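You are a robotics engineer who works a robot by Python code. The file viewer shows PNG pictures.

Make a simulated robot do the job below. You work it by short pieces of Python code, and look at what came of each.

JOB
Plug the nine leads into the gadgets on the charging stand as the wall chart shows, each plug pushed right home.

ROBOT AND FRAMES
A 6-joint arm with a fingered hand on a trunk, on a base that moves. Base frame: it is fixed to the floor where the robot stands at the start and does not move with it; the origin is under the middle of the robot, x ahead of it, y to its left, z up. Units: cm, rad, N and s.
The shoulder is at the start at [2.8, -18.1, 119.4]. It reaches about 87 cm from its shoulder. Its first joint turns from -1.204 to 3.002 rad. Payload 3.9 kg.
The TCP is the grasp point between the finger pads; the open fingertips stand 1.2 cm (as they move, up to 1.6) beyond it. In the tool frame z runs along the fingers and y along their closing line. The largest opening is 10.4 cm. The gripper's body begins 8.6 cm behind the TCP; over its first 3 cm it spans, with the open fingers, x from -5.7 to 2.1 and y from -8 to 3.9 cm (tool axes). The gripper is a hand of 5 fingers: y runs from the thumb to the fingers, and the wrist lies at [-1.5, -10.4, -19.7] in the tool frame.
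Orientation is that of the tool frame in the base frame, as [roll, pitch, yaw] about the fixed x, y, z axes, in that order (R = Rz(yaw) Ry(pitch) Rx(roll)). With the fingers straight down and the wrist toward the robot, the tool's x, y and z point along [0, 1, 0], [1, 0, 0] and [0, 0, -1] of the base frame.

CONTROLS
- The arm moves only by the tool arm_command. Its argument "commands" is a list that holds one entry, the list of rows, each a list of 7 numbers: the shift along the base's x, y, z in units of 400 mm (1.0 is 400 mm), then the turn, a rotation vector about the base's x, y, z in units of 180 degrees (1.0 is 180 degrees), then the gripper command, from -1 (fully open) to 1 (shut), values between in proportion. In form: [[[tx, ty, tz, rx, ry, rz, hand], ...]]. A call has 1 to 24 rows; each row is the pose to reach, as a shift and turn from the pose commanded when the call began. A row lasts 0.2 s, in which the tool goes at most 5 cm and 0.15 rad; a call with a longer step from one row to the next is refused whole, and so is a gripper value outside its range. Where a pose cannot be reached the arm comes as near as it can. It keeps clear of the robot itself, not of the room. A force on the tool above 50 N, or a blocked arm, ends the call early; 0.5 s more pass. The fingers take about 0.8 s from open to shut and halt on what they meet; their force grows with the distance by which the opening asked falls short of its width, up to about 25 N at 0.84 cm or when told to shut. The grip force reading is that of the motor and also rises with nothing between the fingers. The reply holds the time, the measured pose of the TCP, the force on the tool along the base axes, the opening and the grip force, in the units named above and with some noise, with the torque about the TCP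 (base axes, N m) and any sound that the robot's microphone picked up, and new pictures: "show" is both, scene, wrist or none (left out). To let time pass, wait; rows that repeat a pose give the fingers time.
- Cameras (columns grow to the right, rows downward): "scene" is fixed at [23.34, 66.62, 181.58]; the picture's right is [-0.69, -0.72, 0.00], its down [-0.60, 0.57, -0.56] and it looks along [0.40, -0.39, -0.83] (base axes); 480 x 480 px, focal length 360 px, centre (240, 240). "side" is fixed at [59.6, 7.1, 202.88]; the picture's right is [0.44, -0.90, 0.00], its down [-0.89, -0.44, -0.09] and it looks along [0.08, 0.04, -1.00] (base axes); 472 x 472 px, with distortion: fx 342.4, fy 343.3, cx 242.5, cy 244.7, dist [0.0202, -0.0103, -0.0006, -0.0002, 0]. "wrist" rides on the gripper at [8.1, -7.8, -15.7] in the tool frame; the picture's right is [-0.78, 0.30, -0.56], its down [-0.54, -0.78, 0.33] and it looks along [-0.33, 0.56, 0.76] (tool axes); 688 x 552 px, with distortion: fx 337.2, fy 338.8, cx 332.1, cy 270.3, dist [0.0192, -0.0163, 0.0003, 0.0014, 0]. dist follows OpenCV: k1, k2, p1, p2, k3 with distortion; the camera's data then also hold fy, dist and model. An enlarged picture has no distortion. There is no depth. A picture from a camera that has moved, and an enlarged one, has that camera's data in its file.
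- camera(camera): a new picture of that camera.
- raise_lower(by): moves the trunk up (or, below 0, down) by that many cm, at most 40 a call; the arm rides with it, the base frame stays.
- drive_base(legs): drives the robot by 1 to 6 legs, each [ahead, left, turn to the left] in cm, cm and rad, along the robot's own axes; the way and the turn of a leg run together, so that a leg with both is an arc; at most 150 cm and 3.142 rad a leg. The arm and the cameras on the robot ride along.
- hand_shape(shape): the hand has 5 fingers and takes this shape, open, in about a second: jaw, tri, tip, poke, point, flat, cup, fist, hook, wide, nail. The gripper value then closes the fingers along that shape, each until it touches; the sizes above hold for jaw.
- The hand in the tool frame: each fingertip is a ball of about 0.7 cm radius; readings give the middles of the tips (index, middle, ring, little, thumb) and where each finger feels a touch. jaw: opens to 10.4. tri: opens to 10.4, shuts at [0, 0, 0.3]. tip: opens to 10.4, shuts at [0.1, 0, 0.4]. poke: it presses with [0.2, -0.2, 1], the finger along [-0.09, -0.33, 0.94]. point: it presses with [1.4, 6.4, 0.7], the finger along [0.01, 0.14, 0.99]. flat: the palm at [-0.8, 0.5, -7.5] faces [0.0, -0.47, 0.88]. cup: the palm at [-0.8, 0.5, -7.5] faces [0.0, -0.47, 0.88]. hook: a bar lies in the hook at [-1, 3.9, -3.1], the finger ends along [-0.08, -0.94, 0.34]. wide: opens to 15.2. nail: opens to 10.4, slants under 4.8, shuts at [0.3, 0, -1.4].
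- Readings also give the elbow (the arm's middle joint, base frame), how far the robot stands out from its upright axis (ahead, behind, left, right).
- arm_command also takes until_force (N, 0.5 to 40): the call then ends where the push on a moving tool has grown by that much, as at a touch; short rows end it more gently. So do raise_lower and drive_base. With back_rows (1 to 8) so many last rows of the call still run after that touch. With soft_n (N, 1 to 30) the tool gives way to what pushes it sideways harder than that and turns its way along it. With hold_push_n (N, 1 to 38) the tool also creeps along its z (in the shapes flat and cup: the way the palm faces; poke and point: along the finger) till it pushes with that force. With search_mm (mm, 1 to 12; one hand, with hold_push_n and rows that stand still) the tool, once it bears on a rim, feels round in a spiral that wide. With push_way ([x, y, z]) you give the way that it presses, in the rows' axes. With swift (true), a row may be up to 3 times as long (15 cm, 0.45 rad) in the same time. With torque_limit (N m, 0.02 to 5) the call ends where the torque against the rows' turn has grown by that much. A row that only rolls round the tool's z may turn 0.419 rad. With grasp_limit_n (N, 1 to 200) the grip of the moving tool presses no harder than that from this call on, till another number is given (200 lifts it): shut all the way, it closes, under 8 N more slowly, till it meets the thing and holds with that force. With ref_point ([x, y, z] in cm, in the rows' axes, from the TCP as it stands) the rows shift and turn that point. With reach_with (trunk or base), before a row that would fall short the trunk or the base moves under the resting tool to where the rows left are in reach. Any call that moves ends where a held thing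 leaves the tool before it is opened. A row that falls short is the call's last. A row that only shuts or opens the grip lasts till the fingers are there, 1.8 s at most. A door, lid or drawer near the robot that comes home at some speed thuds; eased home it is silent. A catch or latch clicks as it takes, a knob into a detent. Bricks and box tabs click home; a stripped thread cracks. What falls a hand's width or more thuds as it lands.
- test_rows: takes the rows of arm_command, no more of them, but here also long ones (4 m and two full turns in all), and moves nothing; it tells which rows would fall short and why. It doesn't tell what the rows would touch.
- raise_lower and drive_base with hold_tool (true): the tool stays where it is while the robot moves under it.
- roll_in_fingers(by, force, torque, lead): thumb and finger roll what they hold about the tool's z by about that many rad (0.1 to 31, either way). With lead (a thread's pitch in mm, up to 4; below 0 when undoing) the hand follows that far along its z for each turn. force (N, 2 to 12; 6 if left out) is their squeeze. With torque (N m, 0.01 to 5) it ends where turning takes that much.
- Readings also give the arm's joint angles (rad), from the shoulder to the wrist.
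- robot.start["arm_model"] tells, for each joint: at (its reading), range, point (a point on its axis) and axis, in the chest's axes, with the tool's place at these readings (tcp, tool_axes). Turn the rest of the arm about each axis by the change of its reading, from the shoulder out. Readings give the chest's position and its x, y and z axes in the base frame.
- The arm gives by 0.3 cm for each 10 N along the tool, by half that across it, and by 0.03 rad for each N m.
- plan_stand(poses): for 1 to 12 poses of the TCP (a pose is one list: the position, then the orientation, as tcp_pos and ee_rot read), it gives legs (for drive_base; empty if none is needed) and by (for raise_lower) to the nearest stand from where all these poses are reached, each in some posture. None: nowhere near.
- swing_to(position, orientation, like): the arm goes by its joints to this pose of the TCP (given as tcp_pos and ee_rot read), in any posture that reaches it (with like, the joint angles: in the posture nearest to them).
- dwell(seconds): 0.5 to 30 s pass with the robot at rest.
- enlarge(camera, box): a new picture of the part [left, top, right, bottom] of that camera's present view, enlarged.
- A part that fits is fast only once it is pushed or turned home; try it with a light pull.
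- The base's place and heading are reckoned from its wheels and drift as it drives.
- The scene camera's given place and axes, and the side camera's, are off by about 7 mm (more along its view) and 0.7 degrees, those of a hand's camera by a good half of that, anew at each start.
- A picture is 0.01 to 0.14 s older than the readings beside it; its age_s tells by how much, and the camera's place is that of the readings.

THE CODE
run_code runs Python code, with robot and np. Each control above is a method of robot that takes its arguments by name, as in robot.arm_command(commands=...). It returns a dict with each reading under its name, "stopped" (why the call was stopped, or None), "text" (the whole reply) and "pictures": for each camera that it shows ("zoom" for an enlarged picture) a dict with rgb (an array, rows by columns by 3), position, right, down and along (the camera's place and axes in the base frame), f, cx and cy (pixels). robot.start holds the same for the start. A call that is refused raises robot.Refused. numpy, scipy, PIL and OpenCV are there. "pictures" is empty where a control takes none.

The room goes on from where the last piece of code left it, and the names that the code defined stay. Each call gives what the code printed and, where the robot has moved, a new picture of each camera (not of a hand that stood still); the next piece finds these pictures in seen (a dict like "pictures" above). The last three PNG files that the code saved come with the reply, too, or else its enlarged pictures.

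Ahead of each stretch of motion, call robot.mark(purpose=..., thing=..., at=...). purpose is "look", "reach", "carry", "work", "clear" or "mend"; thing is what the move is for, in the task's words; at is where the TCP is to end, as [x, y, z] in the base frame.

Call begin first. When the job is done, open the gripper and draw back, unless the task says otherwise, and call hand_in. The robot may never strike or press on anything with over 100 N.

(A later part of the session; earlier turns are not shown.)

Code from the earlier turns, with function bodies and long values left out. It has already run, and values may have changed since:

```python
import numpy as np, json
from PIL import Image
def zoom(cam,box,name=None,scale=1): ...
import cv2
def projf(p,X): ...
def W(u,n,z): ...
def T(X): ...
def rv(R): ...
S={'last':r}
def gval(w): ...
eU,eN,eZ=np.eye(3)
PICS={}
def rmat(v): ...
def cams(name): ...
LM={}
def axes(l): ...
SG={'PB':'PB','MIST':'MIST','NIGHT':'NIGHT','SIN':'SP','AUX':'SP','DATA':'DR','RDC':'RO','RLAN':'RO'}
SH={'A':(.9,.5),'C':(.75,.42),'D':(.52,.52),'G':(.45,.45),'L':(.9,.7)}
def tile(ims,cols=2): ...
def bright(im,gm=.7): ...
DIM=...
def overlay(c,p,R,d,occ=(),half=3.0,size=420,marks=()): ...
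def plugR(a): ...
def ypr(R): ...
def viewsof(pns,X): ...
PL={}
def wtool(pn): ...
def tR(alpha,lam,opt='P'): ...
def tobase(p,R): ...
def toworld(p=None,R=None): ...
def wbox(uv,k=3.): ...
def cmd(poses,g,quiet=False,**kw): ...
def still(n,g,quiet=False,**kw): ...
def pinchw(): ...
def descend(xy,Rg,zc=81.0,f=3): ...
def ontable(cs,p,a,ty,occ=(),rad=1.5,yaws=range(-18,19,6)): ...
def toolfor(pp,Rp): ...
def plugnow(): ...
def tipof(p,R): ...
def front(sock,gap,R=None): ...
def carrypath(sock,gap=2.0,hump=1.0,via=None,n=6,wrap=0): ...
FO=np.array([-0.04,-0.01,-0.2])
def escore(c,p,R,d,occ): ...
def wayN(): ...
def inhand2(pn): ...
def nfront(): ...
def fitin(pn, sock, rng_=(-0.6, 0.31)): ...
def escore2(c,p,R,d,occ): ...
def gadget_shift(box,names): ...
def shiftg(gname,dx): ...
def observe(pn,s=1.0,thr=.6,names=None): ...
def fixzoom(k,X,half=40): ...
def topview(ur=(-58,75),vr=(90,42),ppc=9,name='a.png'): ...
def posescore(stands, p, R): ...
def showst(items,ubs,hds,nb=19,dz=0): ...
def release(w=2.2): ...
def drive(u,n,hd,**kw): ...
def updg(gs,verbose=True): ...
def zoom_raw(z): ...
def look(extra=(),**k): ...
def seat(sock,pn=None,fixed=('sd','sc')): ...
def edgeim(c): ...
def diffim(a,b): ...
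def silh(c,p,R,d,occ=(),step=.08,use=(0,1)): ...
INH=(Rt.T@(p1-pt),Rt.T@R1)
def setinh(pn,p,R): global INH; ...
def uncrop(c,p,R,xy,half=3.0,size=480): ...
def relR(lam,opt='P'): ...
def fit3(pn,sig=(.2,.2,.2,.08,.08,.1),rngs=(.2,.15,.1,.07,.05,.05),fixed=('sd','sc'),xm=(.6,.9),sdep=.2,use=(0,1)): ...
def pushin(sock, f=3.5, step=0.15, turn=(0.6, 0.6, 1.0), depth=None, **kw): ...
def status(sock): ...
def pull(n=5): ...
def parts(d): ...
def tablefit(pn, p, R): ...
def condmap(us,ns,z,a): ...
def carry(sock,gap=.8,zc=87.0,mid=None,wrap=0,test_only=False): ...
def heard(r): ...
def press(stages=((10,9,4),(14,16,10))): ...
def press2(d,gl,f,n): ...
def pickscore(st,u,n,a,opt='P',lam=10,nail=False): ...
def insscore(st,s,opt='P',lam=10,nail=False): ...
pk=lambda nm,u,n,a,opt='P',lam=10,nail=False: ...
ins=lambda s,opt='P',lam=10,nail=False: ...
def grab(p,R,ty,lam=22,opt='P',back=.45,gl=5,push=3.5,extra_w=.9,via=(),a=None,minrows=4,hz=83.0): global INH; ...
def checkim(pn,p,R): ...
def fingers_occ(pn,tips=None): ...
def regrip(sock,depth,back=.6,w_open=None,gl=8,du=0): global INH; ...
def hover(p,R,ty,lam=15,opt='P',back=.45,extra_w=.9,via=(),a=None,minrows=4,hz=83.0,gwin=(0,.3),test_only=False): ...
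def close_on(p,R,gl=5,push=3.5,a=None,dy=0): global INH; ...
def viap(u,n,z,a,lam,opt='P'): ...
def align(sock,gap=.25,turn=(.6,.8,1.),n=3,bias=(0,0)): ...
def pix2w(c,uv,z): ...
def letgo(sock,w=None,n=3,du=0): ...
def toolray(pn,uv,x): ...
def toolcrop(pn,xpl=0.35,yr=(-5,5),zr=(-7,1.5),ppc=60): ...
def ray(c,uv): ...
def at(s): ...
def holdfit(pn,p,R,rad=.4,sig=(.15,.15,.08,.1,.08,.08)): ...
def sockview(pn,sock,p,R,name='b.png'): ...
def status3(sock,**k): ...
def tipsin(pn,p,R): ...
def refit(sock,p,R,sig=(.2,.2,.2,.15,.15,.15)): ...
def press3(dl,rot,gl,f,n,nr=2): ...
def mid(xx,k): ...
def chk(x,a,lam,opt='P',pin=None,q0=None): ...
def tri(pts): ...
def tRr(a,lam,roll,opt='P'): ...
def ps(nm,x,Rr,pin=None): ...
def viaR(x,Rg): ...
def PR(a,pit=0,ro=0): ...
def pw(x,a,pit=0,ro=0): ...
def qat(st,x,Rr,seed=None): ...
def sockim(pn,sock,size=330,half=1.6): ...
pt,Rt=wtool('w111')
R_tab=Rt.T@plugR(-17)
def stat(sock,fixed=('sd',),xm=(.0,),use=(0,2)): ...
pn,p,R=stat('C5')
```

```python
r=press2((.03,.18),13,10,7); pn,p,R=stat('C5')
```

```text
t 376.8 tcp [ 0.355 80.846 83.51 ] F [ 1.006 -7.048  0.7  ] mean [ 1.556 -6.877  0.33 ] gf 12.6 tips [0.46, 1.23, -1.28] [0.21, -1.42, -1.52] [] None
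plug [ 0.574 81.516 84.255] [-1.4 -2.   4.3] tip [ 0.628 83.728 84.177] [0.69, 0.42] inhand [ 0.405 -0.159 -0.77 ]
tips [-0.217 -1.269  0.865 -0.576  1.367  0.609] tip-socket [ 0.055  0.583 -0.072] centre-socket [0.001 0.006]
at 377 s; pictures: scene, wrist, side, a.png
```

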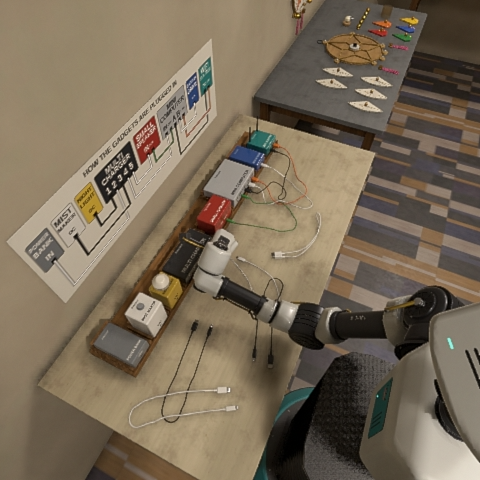

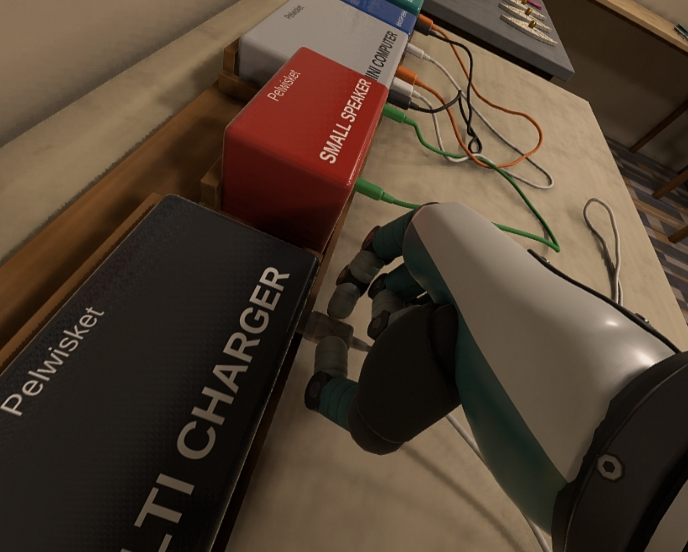

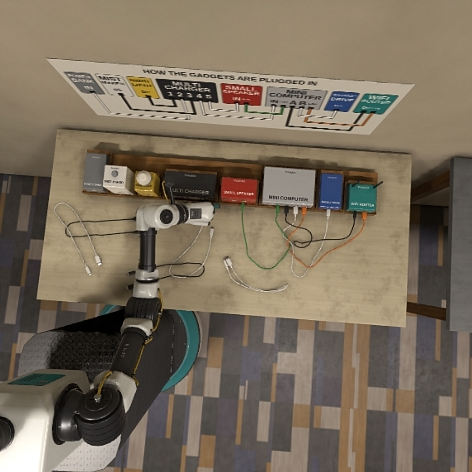

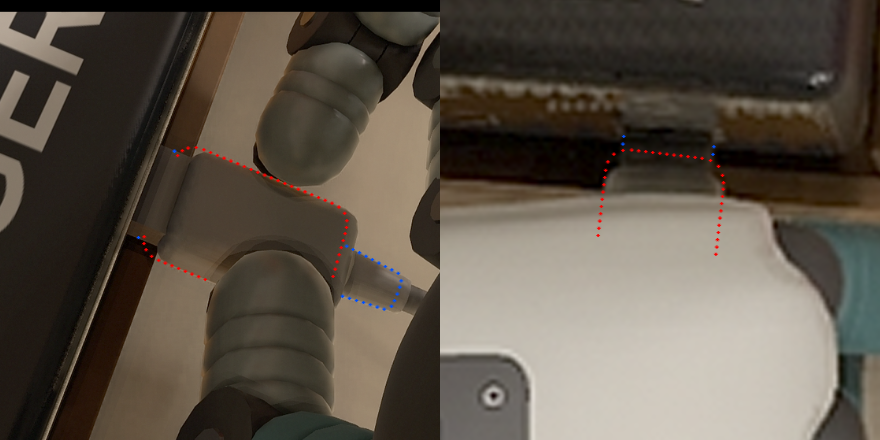

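```python
p,R,im=fitin(pn,'C5',(-.45,.16)); setinh(pn,p,R); tp=tipsin(pn,p,R); print(tp)
Image.fromarray(tile([bright(im),overlay(fixzoom('sd',p),p,R,DIM['A'],size=480)],2)).save('a.png')
```

```text
fit 3.4 [ 0.594 81.325 84.204] [-0.3  0.7  2.9] tip-socket [ 0.031  0.395 -0.02 ] depth by centre 0.39 of 0.93 [0.79] inhand [ 0.208 -0.142 -0.781]
[-0.017 -1.261  0.892 -0.325  1.388  0.715]
at 377 s; pictures: a.png
```

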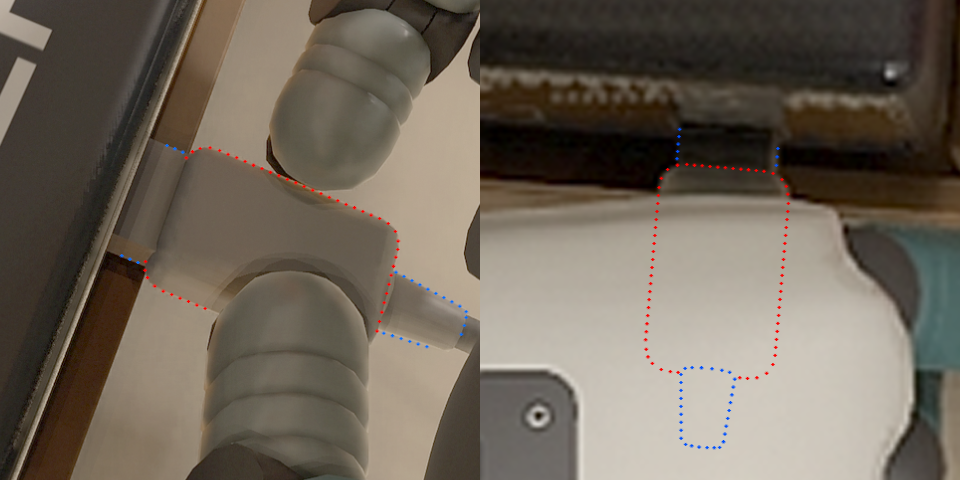

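```python
pw_,Rw=toworld(); c0=pinchw(); Q_=rmat(np.radians([0,2.5,0])); dl=np.array([.05,-.65,-.68])
ps_=[tobase(pw_+[0,-.15,0],Rw),tobase(c0+Q_@(pw_-c0)+dl*[.6,.7,.6],Q_@Rw),tobase(c0+Q_@(pw_-c0)+dl,Q_@Rw),tobase(c0+Q_@(pw_-c0)+dl,Q_@Rw)]
r=cmd(ps_,gval(2.1),quiet=True)
r=still(1,1.0,grasp_limit_n=9); print(r['fingertips'][0],r['fingertips'][4])
pn=look(verbose=False); setinh(pn,p,R); p,R,im=fitin(pn,'C5',(-.15,.16)); setinh(pn,p,R); print(tipsin(pn,p,R))
Image.fromarray(tile([bright(im),overlay(fixzoom('sd',p),p,R,DIM['A'],size=480)],2)).save('a.png')
```

```text
t 379.4 tcp [ 0.197 80.522 82.6  ] F [ 0.538  0.004 -0.1  ] w 1.19 gf 8.9 q [ 0.62   0.03   1.239 -0.661 -1.497  1.649] stop None
    ['mean force: [-0.19, -0.03, 0.1]', 'touch: [[0.16, 0.72, -1.18], -, -, -, [0.21, -0.94, -1.26]]', "joints allow a turn about the tool's z of: [1.396, -3.84]"]
[0.26, 1.16, -1.37] [0.29, -1.46, -1.46]
fit 3.19 [ 0.479 81.323 84.17 ] [-1.5  4.8  4.7] tip-socket [-0.035  0.384  0.104] depth by centre 0.39 of 0.93 [0.75] inhand [ 0.847 -0.134 -1.399]
[-0.62  -1.29   0.157 -0.674  1.324 -0.041]
at 379 s; pictures: scene, wrist, side, a.png
```

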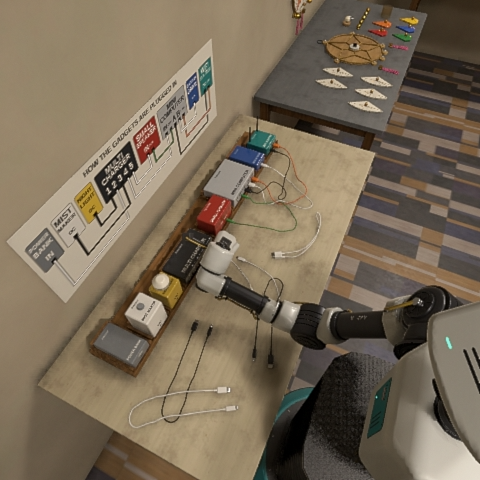

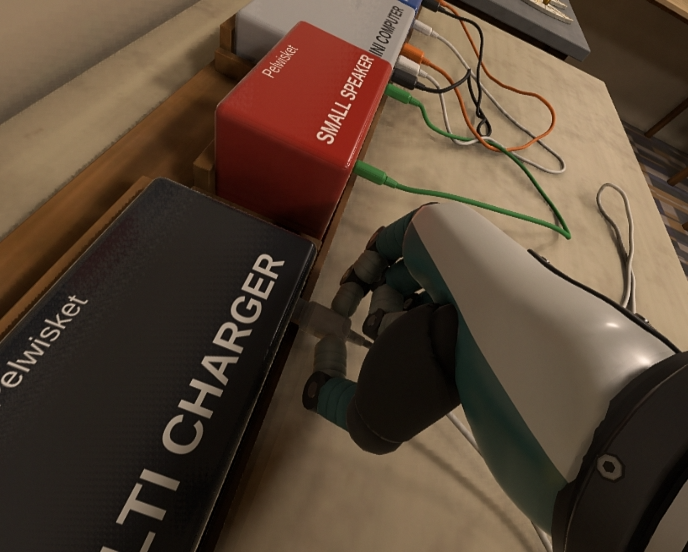

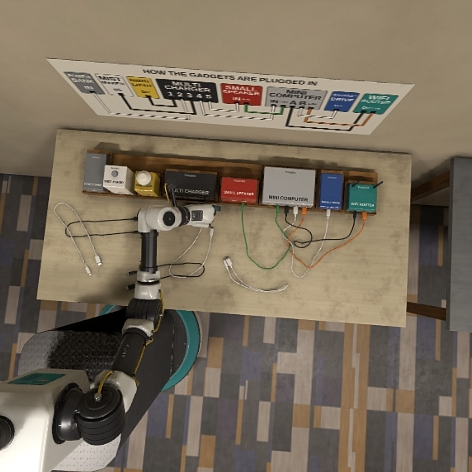

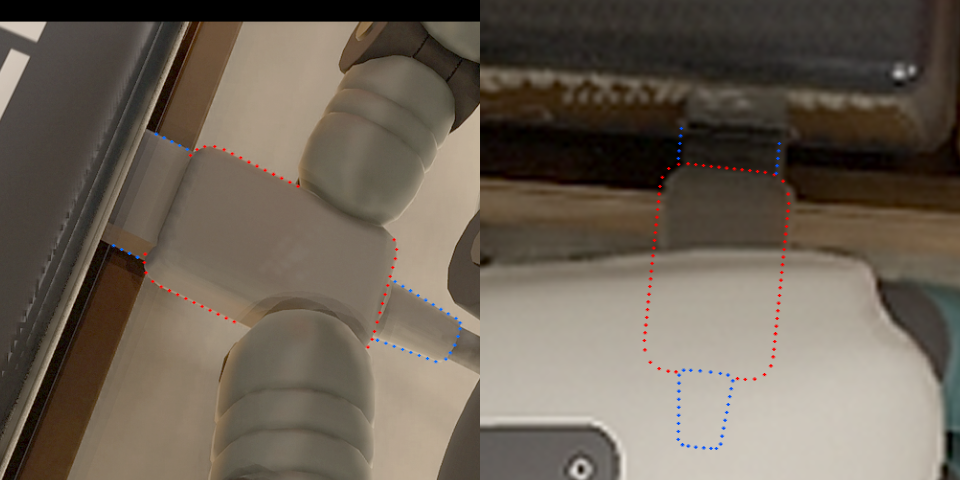

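```python
r=press2((.03,.15),20,16,11); pn,p,R=stat('C5')
```

```text
t 381.8 tcp [ 0.519 81.266 82.76 ] F [  0.507 -11.899   0.5  ] mean [  1.308 -11.085  -0.12 ] gf 20.1 tips [0.28, 1.21, -1.34] [-0.05, -1.31, -1.64] ['heard: snap'] None
plug [ 0.686 82.004 84.204] [3.5 2.2 3.1] tip [ 0.551 84.213 84.288] [0.64, 0.48] inhand [ 0.656 -0.086 -1.404]
tips [-0.525 -1.247  0.124 -0.753  1.301  0.093] tip-socket [-0.022  1.067  0.038] centre-socket [ 0.114 -0.045]
at 382 s; pictures: scene, wrist, side, a.png
```

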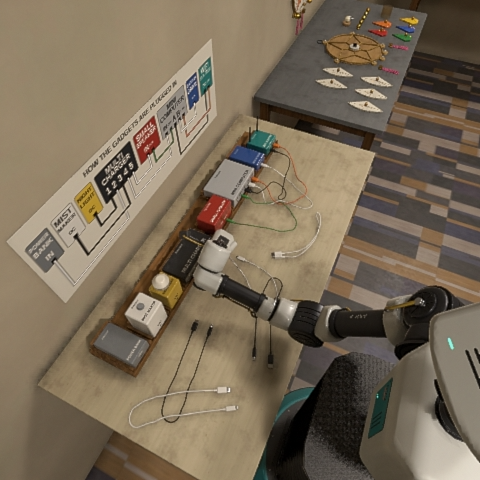

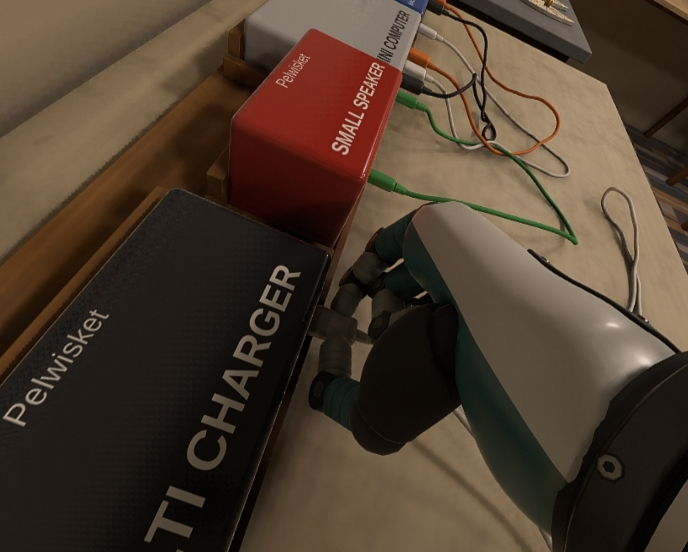

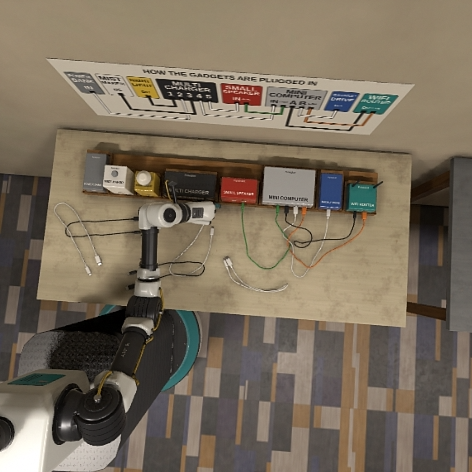

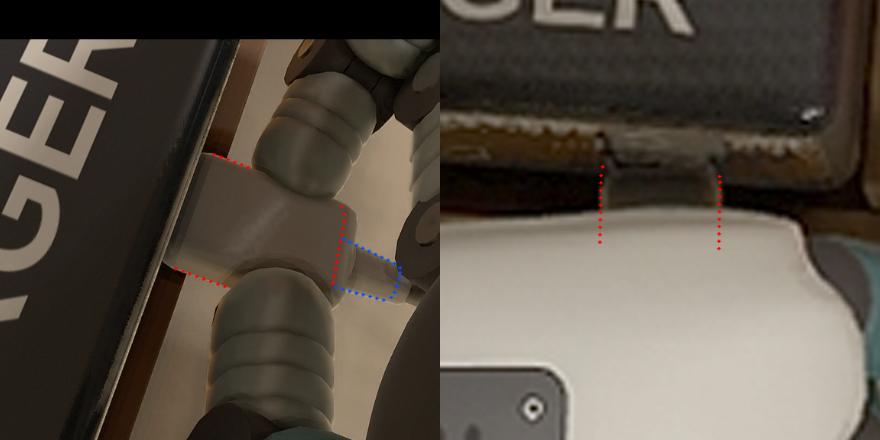

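```python
r=pull(); print(T(r['tcp_pos']),T(r['ft_force']))
r=letgo('C5',w=2.1); print(T(r['ft_force']),r['gripper_width'])
fx=[fixzoom('sd',[2,71.5,80.7],half=25),fixzoom('sc',[2,71.5,80.7],half=25)]
p,R,d,inf=ontable(fx,[2,71.5],-10,'C',(),rad=2.5,yaws=range(-24,25,6)); print(p,ypr(R),inf['inl']); PL['W2C']=(p,R)
a1=fixzoom('sd',[-5,62,80.7],half=50)
Image.fromarray(tile([overlay(k,p,R,DIM['C'],size=440,half=4) for k in fx]+[cv2.resize(bright(a1['rgb']),(440,440))],3)).save('a.png')
```

```text
t 383.1 tcp [ 0.208 80.689 82.73 ] F [-0.872  2.165 -0.6  ] w 1.0 gf 9.2 q [ 0.63   0.031  1.225 -0.66  -1.496  1.648] stop None
    ['mean force: [-1.59, -0.34, 0.14]', 'touch: [[0.38, 0.71, -1.13], -, -, -, [0.4, -0.87, -1.4]]', "joints allow a turn about the tool's z of: [1.396, -3.665]"]
[ 0.208 80.689 82.73 ] [-0.872  2.165 -0.6  ]
centre by [0.275 0.    0.   ]
[-0.016 -0.316 -0.3  ] 2.08
[ 2.893 72.532 80.685] [-2.   0.3  3.2] [0.77, 0.8]
at 384 s; pictures: scene, wrist, side, a.png
```

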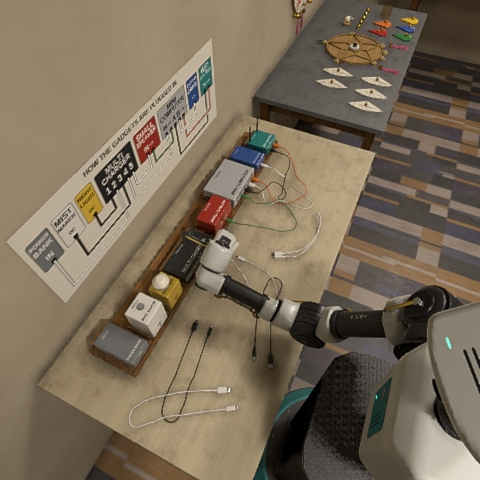

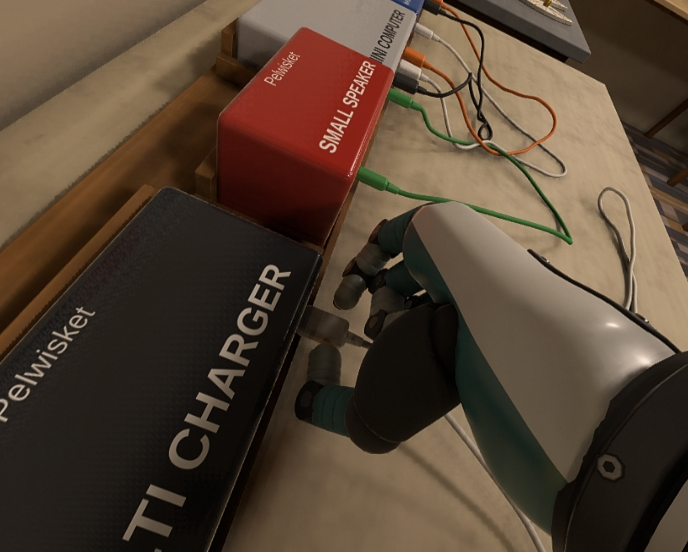

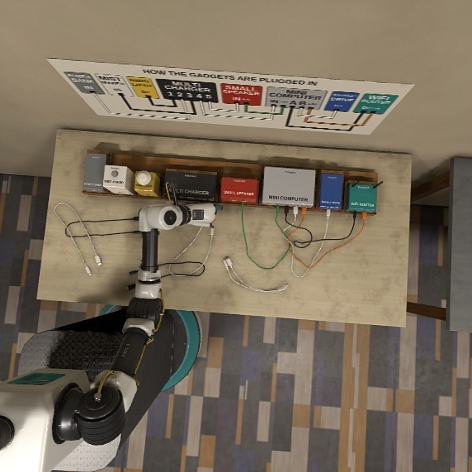

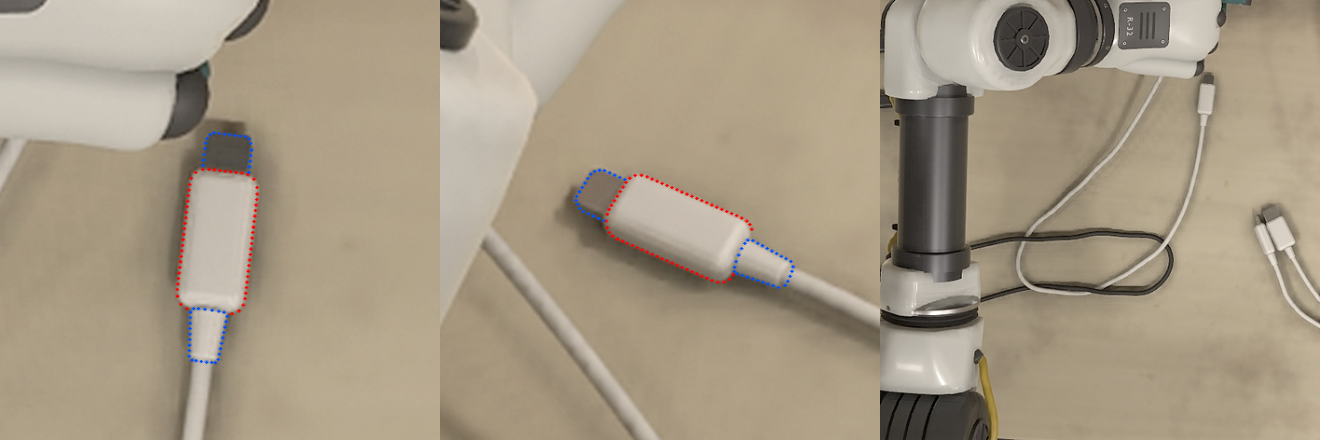

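```python
def close_on(p,R,gl=6,push=4,a=None,dy=0):
    global INH
    g=S['gr']; a=g['a'] if a is None else a; Rg=tR(a,g['lam'],S['opt']); x=p-R[:,0]*g['back']+R[:,1]*dy
    r=descend(x,Rg,zc=81.15); go_=S['g']
    r=still(5,[go_,go_,go_,1.0,1.0],grasp_limit_n=gl,hold_push_n=push,push_way=[0,0,-1]); print(r['fingertips'])
    pt,Rt=toworld(); INH=(Rt.T@(p-pt),Rt.T@R); INH[0][1]=np.mean(np.array(r['fingertips'])[[0,4],1])+FO[1]
    return r
p,R=PL['W2C']; R=plugR(ypr(R)[0]); pw_,Rw=toworld()
robot.mark(purpose='reach',thing='white lead, small plug (for the speaker IN)',at=list(W(p[0],p[1]-.3,79.4)))
hover(p,R,'C',lam=20,back=.5,extra_w=.8,hz=83.0,via=[tobase(pw_+[0,-.5,1.6],Rw),viap(1.8,76.5,86.6,0,20)],gwin=(.3,.8))
pn=look(extra=[p]); occ=fingers_occ(pn); cs=viewsof([pn],p)
p,R,d,inf=ontable(cs,p[:2],ypr(R)[0],'C',occ,rad=.6,yaws=(-4,0,4)); print(p,ypr(R),inf['inl']); PL['W2C']=(p,R)
Image.fromarray(tile([overlay(cs[0],p,R,DIM['C'],occ,size=420)]+seat('C5',pn,fixed=('sd',))[:2],3)).save('a.png')
```

```text
rows 4 err 0.0000 margin 0.39 min|j6| 1.49 maxstep 0.22 end [ 0.348  0.124  1.614 -0.539 -1.596  1.637]
cond -0.40191263016675605
w 2.11 None pinch [ 3.06  71.915 82.988]
w119 n 7 jit [ 0.113  0.01  -0.033  0.     0.    -0.   ] tool [ 3.196 72.169 81.307]
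[ 2.9   72.6   80.655] [-2.2  0.2  0.3] [1.0]
C5 gap 0.19 off [ 0.112 -0.046] [ 1.3  1.8 -0.2] [0.76, 0.84]
at 386 s; pictures: scene, wrist, side, a.png
```

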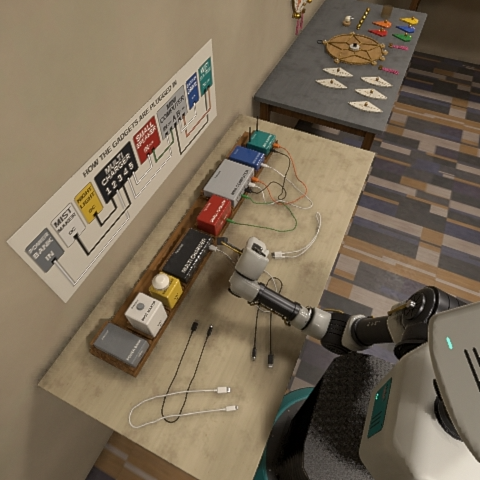

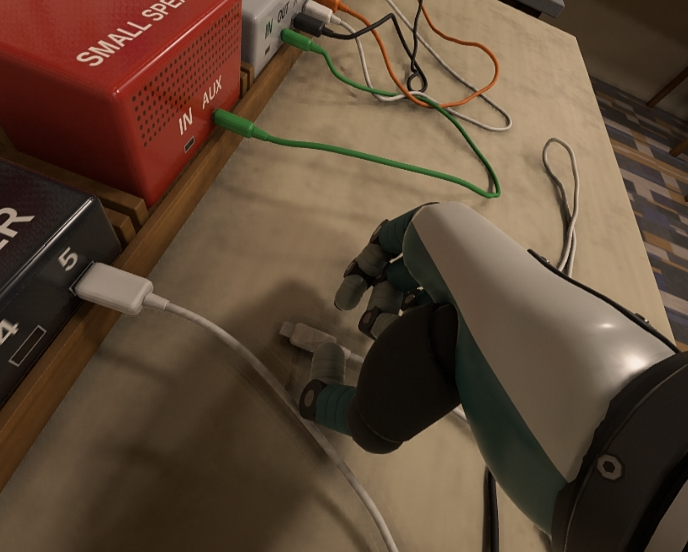

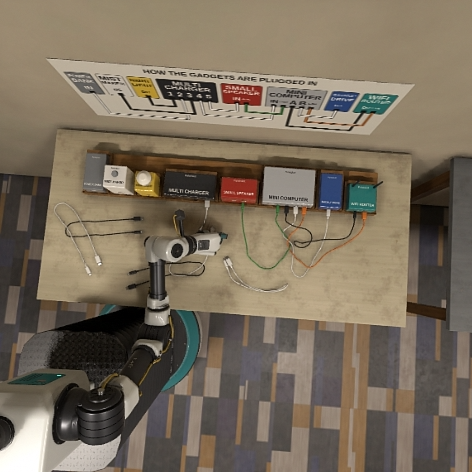

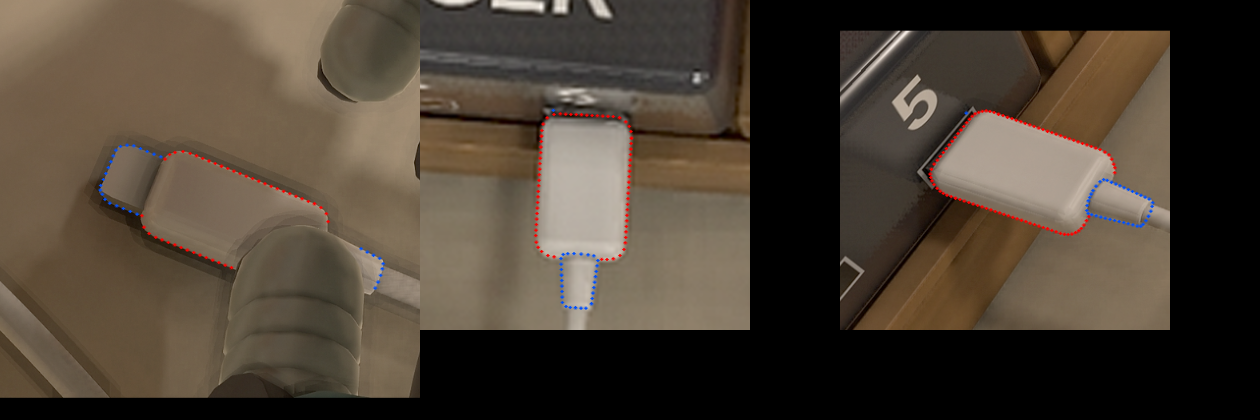

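```python
updg(['CH','SP']); pn=look(extra=[LM['s_C5']['X']-[0,1,0],LM['s_AUX']['X']-[0,1,0]])
ims=seat('C5',pn,fixed=('sd',))+seat('AUX',pn,fixed=('sd',))
c=cams(pn)[0]; w=zoom('wrist',wbox(projf(c,LM['s_C5']['X']-[0,.7,0])[0],6))
Image.fromarray(tile(ims,4)).save('a.png'); Image.fromarray(bright(w['rgb'])).save('b.png')
```

```text
CH shift [-0.008  0.002] turn -0.62 deg 4
SP shift [0.098 0.093] turn -0.01 deg 3
w120 n 7 jit [ 0.102 -0.032 -0.018  0.     0.     0.001] tool [ 3.191 72.135 81.324]
C5 gap 0.03 off [ 0.085 -0.079] [ 1.3  1.6 -0.1] [0.76, 0.91]
AUX gap 0.04 off [ 0.05  -0.045] [-0.4  0.5  0.1] [0.72, 0.6]
at 386 s; pictures: a.png, b.png
```

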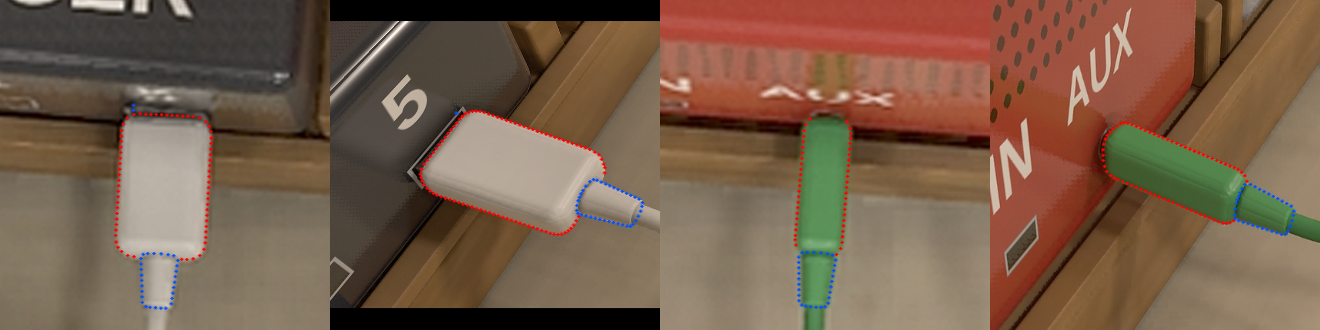

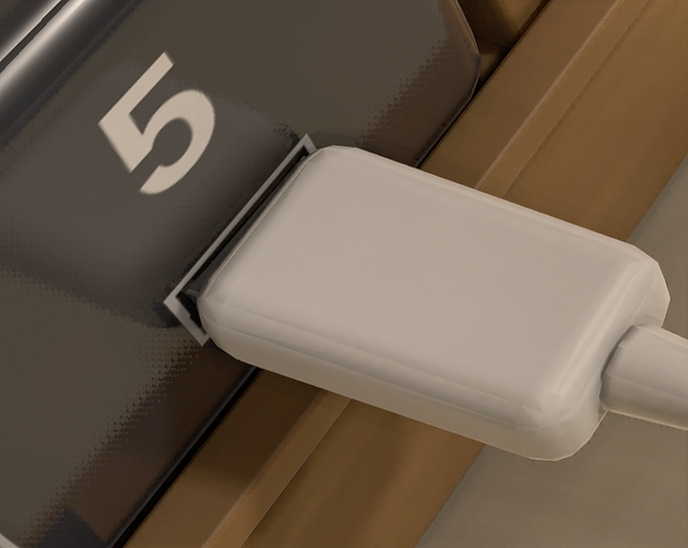

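```python
def wcam(pn,z):
    P=PICS[pn]; P['ims'].append(z); c=cams(pn)[-1]; return c
cz=wcam(pn,w)
X=LM['s_C5']['X']
def onface(c,uv,n):
    o=c['position']; d=ray(c,uv); d=d[1] if isinstance(d,tuple) else d; return o+d*(n-o[1])/d[1]
for q in ((165,301),(308,134),(204,344),(186,292)): print(q,onface(cz,np.array(q,float),X[1])-X)
c101=viewsof(['w101'],LM['s_C4']['X'])[0]; print(SH)
ims=[]
for gap in (0.,.05,.1,.15):
    p_=X+[0,-gap-DIM['A']['L']/2,0]; ims.append(overlay(cz,p_,plugR(0),DIM['A'],size=500,half=1.9,marks=[X+[sx*.73,0,sz*.345] for sx in (-1,1) for sz in (-1,1)]))
Image.fromarray(tile(ims,2)).save('a.png')
```

```text
(165, 301) [-0.683  0.     0.337]
(308, 134) [0.776 0.    0.301]
(204, 344) [-0.676  0.    -0.344]
(186, 292) [-0.544  0.     0.218]
{'A': (0.9, 0.5), 'C': (0.75, 0.42), 'D': (0.52, 0.52), 'G': (0.45, 0.45), 'L': (0.9, 0.7)}
at 386 s; pictures: a.png
```

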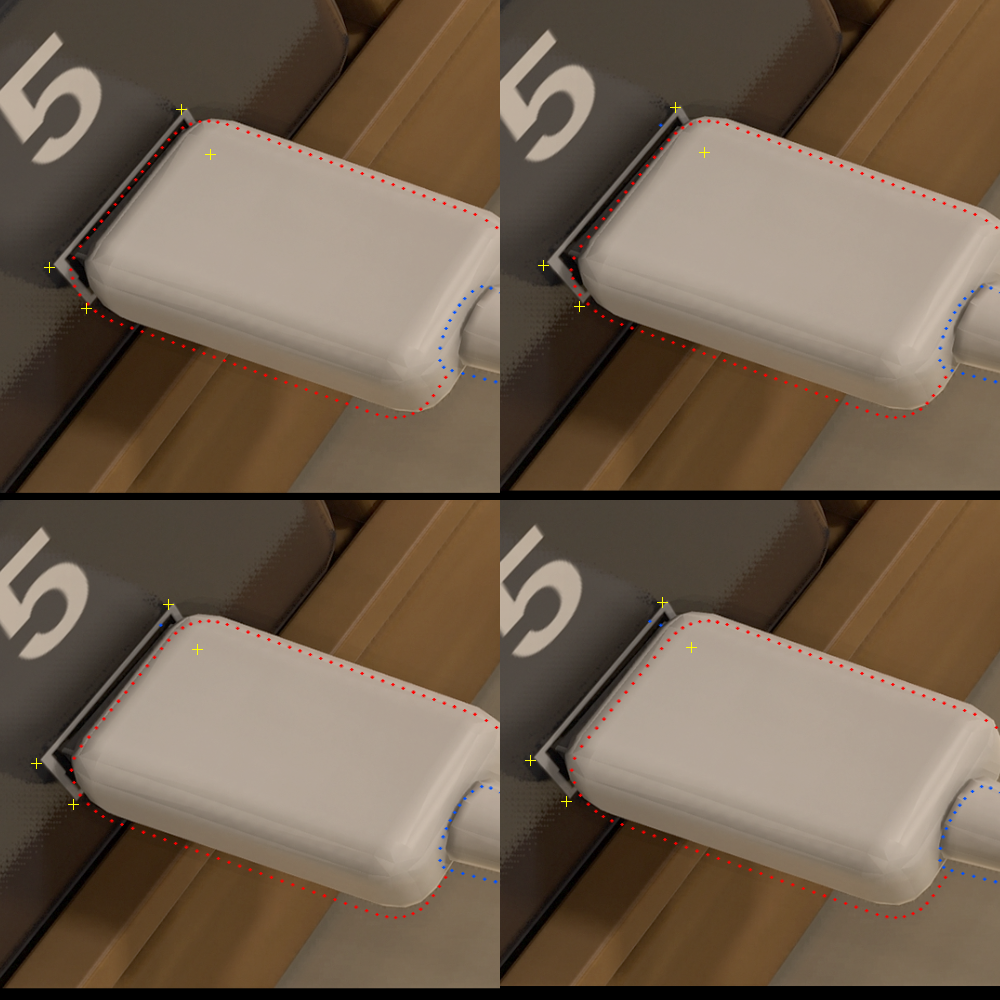

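```python
p,R=PL['W2C']
r=close_on(p,R,gl=6,push=4)
pn=look(); p,R,im=tablefit(pn,p,R); Image.fromarray(im).save('a.png')
```

```text
t 387.9 tcp [ 2.598 71.715 79.27 ] F [ 0.077 -0.352  0.8  ] w 2.04 gf 0.0 q [ 0.332  0.105  1.578 -0.56  -1.55   1.669] stop stopped in row 9: the force on the tool changed by as much as was asked; the commanded pose now lies on the row's line, as far along as the tool got
    ['touch: [[-0.21, 1.78, -0.86], -, -, -, [-0.26, -2.04, -0.72]]', "joints allow a turn about the tool's z of: [0.873, -3.84]", "stopped in row 9: the force on the tool changed by as much as was asked; the commanded pose now lies on the row's line, as far along as the tool got"]
pinch at [ 2.645 72.058 80.923]
t 389.5 tcp [ 2.762 71.695 79.24 ] F [0.704 0.154 3.7  ] w 1.05 gf 6.4 q [ 0.33   0.103  1.576 -0.564 -1.546  1.67 ] stop None
    ['mean force: [0.12, -0.46, 3.18]', 'touch: [[0.06, 0.94, -1.08], -, -, -, [0.09, -1.13, -1.24]]', "joints allow a turn about the tool's z of: [0.873, -3.84]"]
[[0.37, 1.1, -1.42], [-0.86, -0.4, -4.8], [-2.47, -0.7, -5.65], [-3.58, -0.79, -6.25], [0.33, -1.44, -1.53]]
w121 n 5 jit [0.045 0.103 0.039 0.001 0.001 0.001] tool [ 2.999 72.261 79.296]
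plug [ 2.857 72.563 80.666] [-2.2  0.   0.1] [0.93] inhand [ 0.751 -0.155 -1.184] tips in plug frame [-0.544 -1.246  0.264 -0.624  1.294  0.354]
at 389 s; pictures: scene, wrist, side, a.png
```

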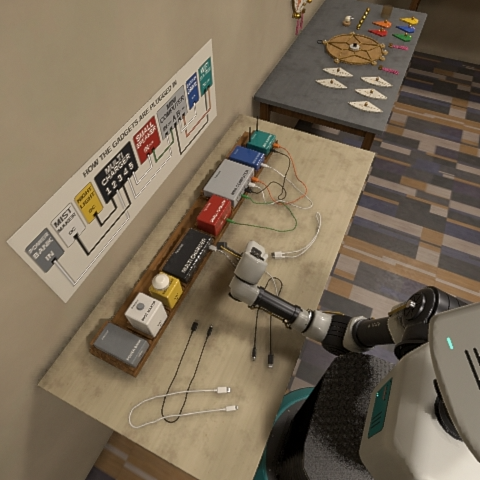

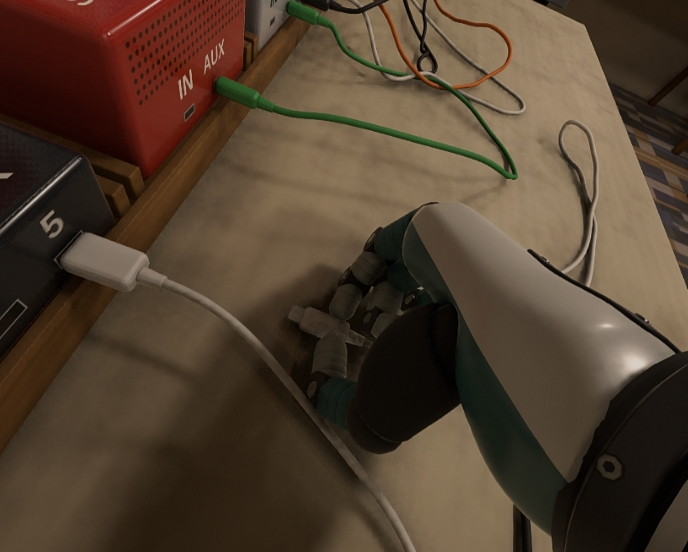

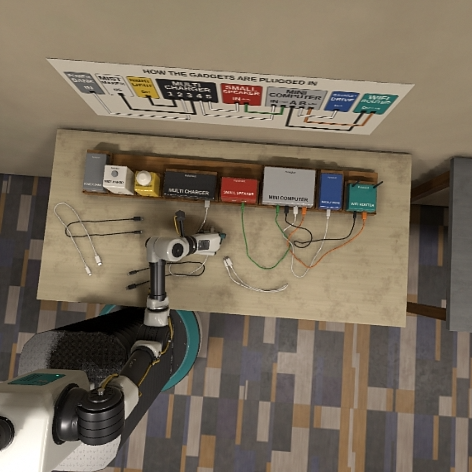

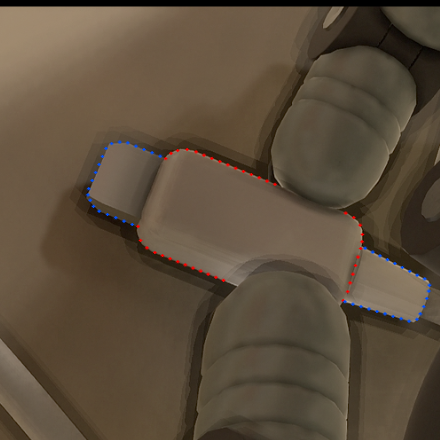

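```python
robot.mark(purpose='carry',thing='white lead, small plug to the speaker IN',at=list(tobase(*toolfor(front('SIN',.7),plugR(0)))[0]))
r=carry('SIN',.7,mid=[[6.5,75.5,85.3,-1]])
updg(['SP','CH']); pn=look(); p,R=fit3(pn,fixed=('sd',),xm=(.3,)); print(tipsin(pn,p,R),tipof(p,R)-LM['s_SIN']['X'])
Image.fromarray(tile([diffim(S['tabpic'],pn),sockim('w121','SIN',300),sockim(pn,'SIN',300)],3)).save('b.png')
```

```text
rows 5 err 0.0001 margin 0.40 min|j6| 1.43 maxstep 0.15 end [ 0.606  0.257  1.231 -0.404 -1.428  1.608]
cond -0.39055878426668006
t 391.0 tcp [ 9.732 79.676 82.87 ] F [-3.613 -3.206  4.3  ] w 0.74 gf 6.1 q [ 0.607  0.25   1.239 -0.417 -1.442  1.599] stop None
    ['touch: [[0.01, 0.36, -0.88], -, -, -, [0.21, -0.78, -1.29]]', "joints allow a turn about the tool's z of: [1.222, -2.967]"]
SP shift [0.101 0.09 ] turn 0.00 deg 3
CH shift [-0.002  0.02 ] turn -0.60 deg 3
w122 n 8 jit [ 0.012 -0.05  -0.084 -0.     0.001  0.001] tool [10.155 80.159 82.784]
plug [ 9.937 80.484 84.031] [-0.7  2.2  3.7] tip [ 9.963 82.448 84.106] [0.91, 0.83] inhand [ 0.727 -0.209 -1.066]
[-0.57  -1.128  0.329 -0.636  1.263  0.414] [-0.006 -0.684 -0.148]
at 391 s; pictures: scene, wrist, side, a.png, b.png
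```

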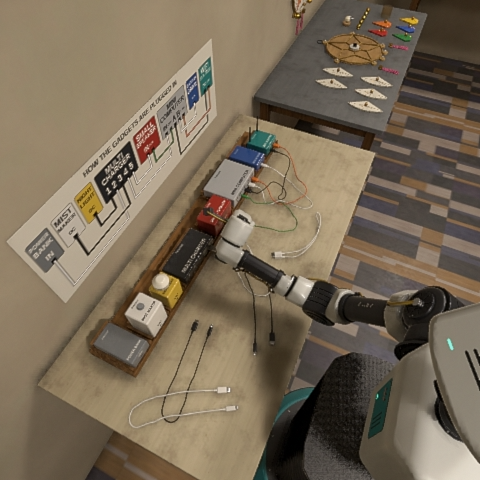

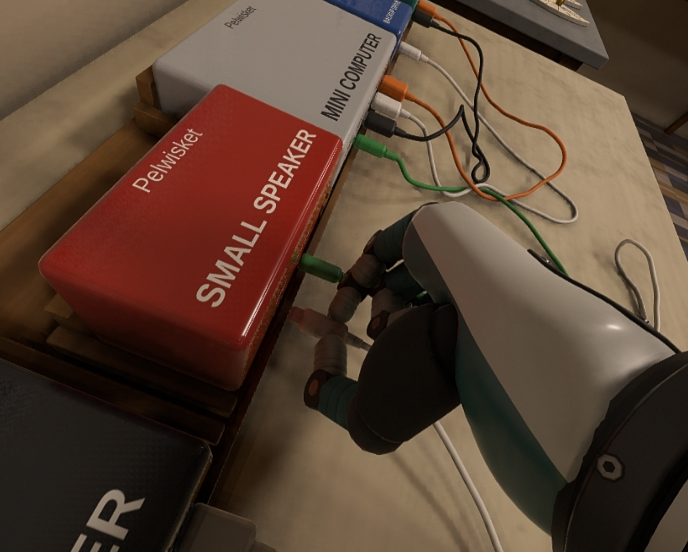

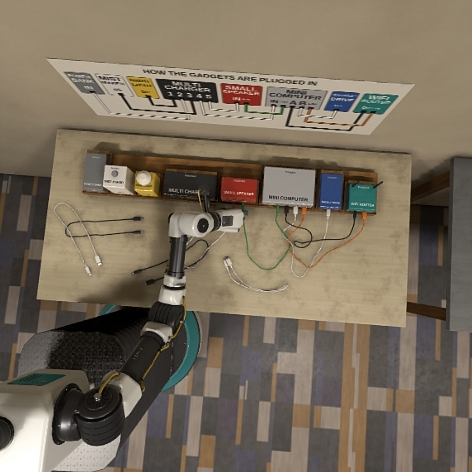

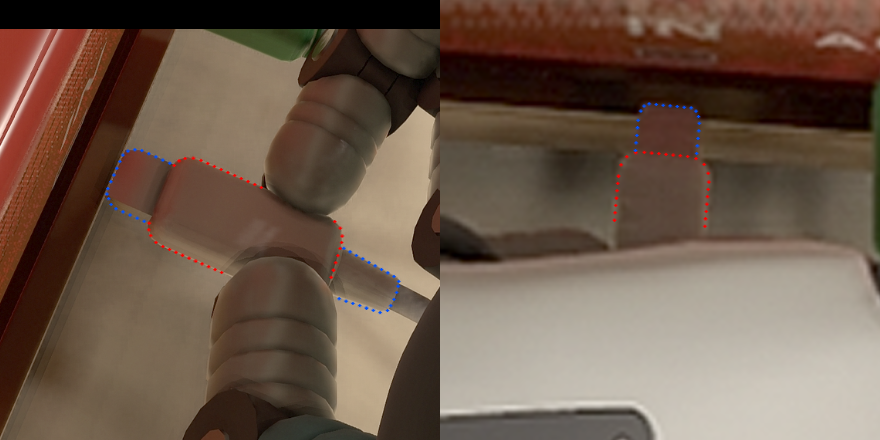

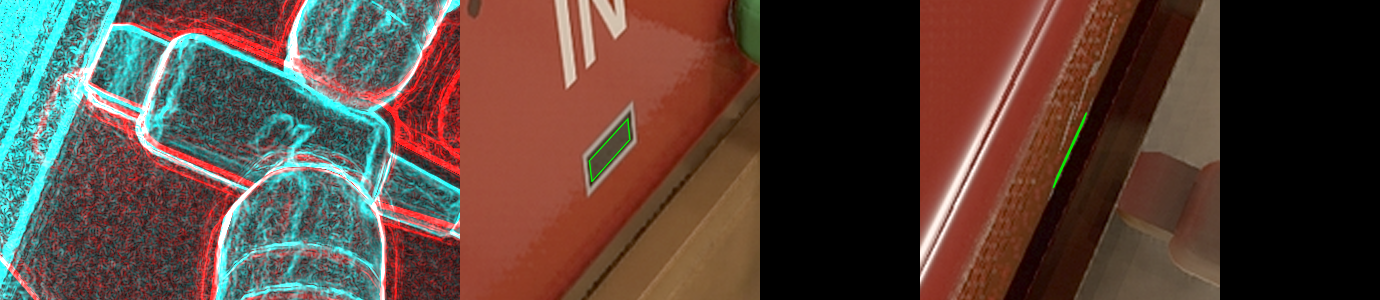

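```python
def align2(sock,gap=.25,ro=0,turn=(1,.8,1.),n=3,bias=(0,0)):
    d=DIM[S['ty']]; p,R=plugnow(); X=LM['s_'+sock]['X']; t0=tipof(p,R); e=X-eN*gap-t0+[bias[0],0,bias[1]]; Lt=d['L']/2+d['ml']
    w=rv(R.T@PR(0,0,ro))*np.array(turn); poses=[]
    for i in range(1,n+1):
        k=min(1,i/(n-1)); k1=min(1,k*1.6); Rk=R@rmat(w*k1); poses.append(tobase(*toolfor(t0+e*[k1,k,k1]-Rk[:,0]*Lt,Rk)))
    return cmd(poses,S['g'])
robot.mark(purpose='work',thing='white lead, small plug into the speaker IN',at=list(tobase(*toolfor(front('SIN',-.65),plugR(0)))[0]))
r=align2('SIN',.3,ro=-2.5,bias=(-.08,-.06))
updg(['SP'],False); pn=look(); p,R=fit3(pn,fixed=('sd',),xm=(.3,)); print(tipsin(pn,p,R),tipof(p,R)-LM['s_SIN']['X'],T(S['last']['mean force']) if 'mean force' in S['last'] else '')
```

```text
t 392.1 tcp [ 9.841 79.763 82.95 ] F [-1.157 -5.989  1.8  ] w 0.63 gf 5.8 q [ 0.614  0.213  1.194 -0.555 -1.41   1.592] stop None
    ['touch: [[0.17, 0.44, -1.06], -, -, -, [0.21, -0.77, -1.33]]', "joints allow a turn about the tool's z of: [1.047, -3.142]"]
w123 n 12 jit [ 0.032  0.087 -0.027 -0.001  0.001  0.002] tool [10.234 80.416 82.963]
plug [ 9.892 80.773 84.186] [0.5 1.  0.3] tip [ 9.873 82.738 84.22 ] [0.88, 0.72] inhand [ 0.734 -0.2   -1.078]
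[-0.579 -1.078  0.452 -0.625  1.295  0.342] [-0.096 -0.397 -0.034]
at 393 s; pictures: scene, wrist, side, a.png
```

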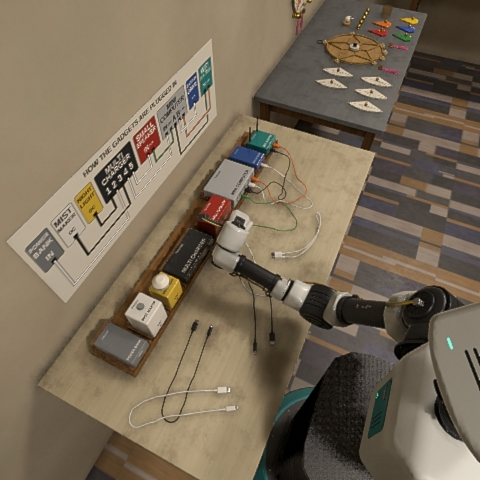

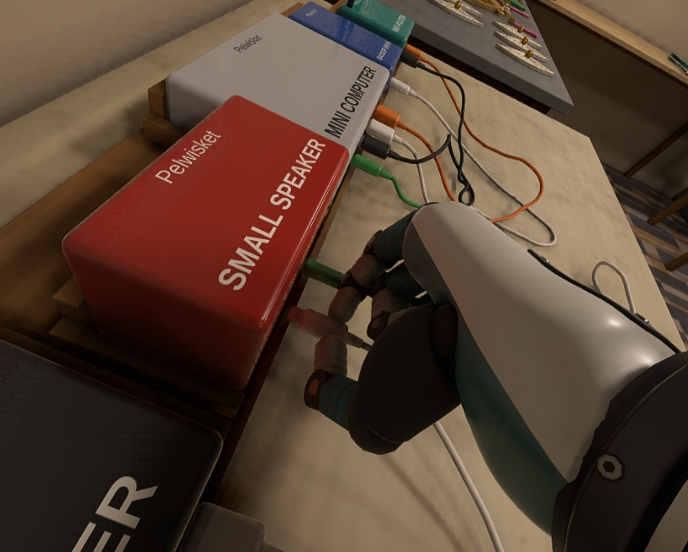

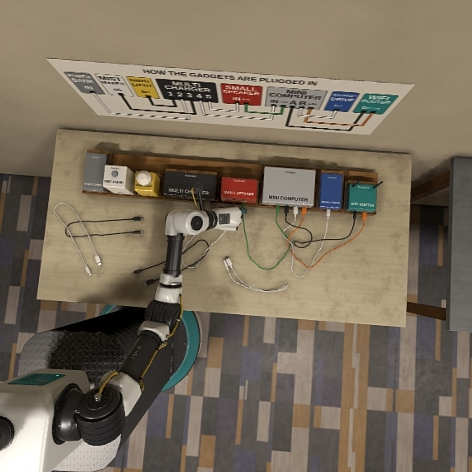

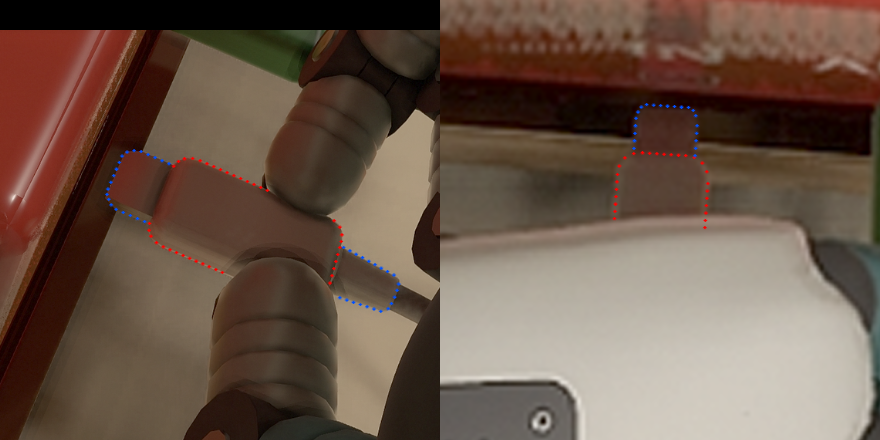

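```python
c=cams(pn)[0]; w=zoom('wrist',[305,215,420,307]); cz=wcam(pn,w); pt,Rt=wtool(pn)
im=bright(w['rgb'],.5).copy(); X=LM['s_AUX']['X']
box=np.array([X+[sx*.425,-.05-sy*2.55,sz*.425] for sx in (-1,1) for sy in (0,1) for sz in (-1,1)])
for q in projf(cz,box): cv2.drawMarker(im,(int(q[0]),int(q[1])),(255,255,0),cv2.MARKER_CROSS,10)
for y in (2,2.5,3,3.5):
    for z in (-1.5,-2,-2.5,-3):
        q=projf(cz,pt+Rt@np.array([1.05,y,z]))[0]; cv2.circle(im,(int(q[0]),int(q[1])),2,(0,255,255),-1); cv2.putText(im,'%.1f,%.1f'%(y,z),(int(q[0])+3,int(q[1])),0,.33,(0,255,255))
Image.fromarray(cv2.resize(im,None,fx=1.5,fy=1.5)).save('a.png'); print(S['last']['fingertips'],(box-pt)@Rt)
```

```text
[[0.31, 0.93, -1.36], [-0.95, -0.28, -5.74], [-2.49, -0.48, -6.52], [-3.73, -0.54, -7.04], [0.33, -1.44, -1.53]] [[ 2.687  2.522  0.264]
 [ 2.95   2.617 -0.539]
 [ 0.265  2.487 -0.534]
 [ 0.528  2.582 -1.337]
 [ 2.646  3.367  0.35 ]
 [ 2.909  3.461 -0.453]
 [ 0.224  3.332 -0.448]
 [ 0.488  3.426 -1.251]]
at 393 s; pictures: a.png
```

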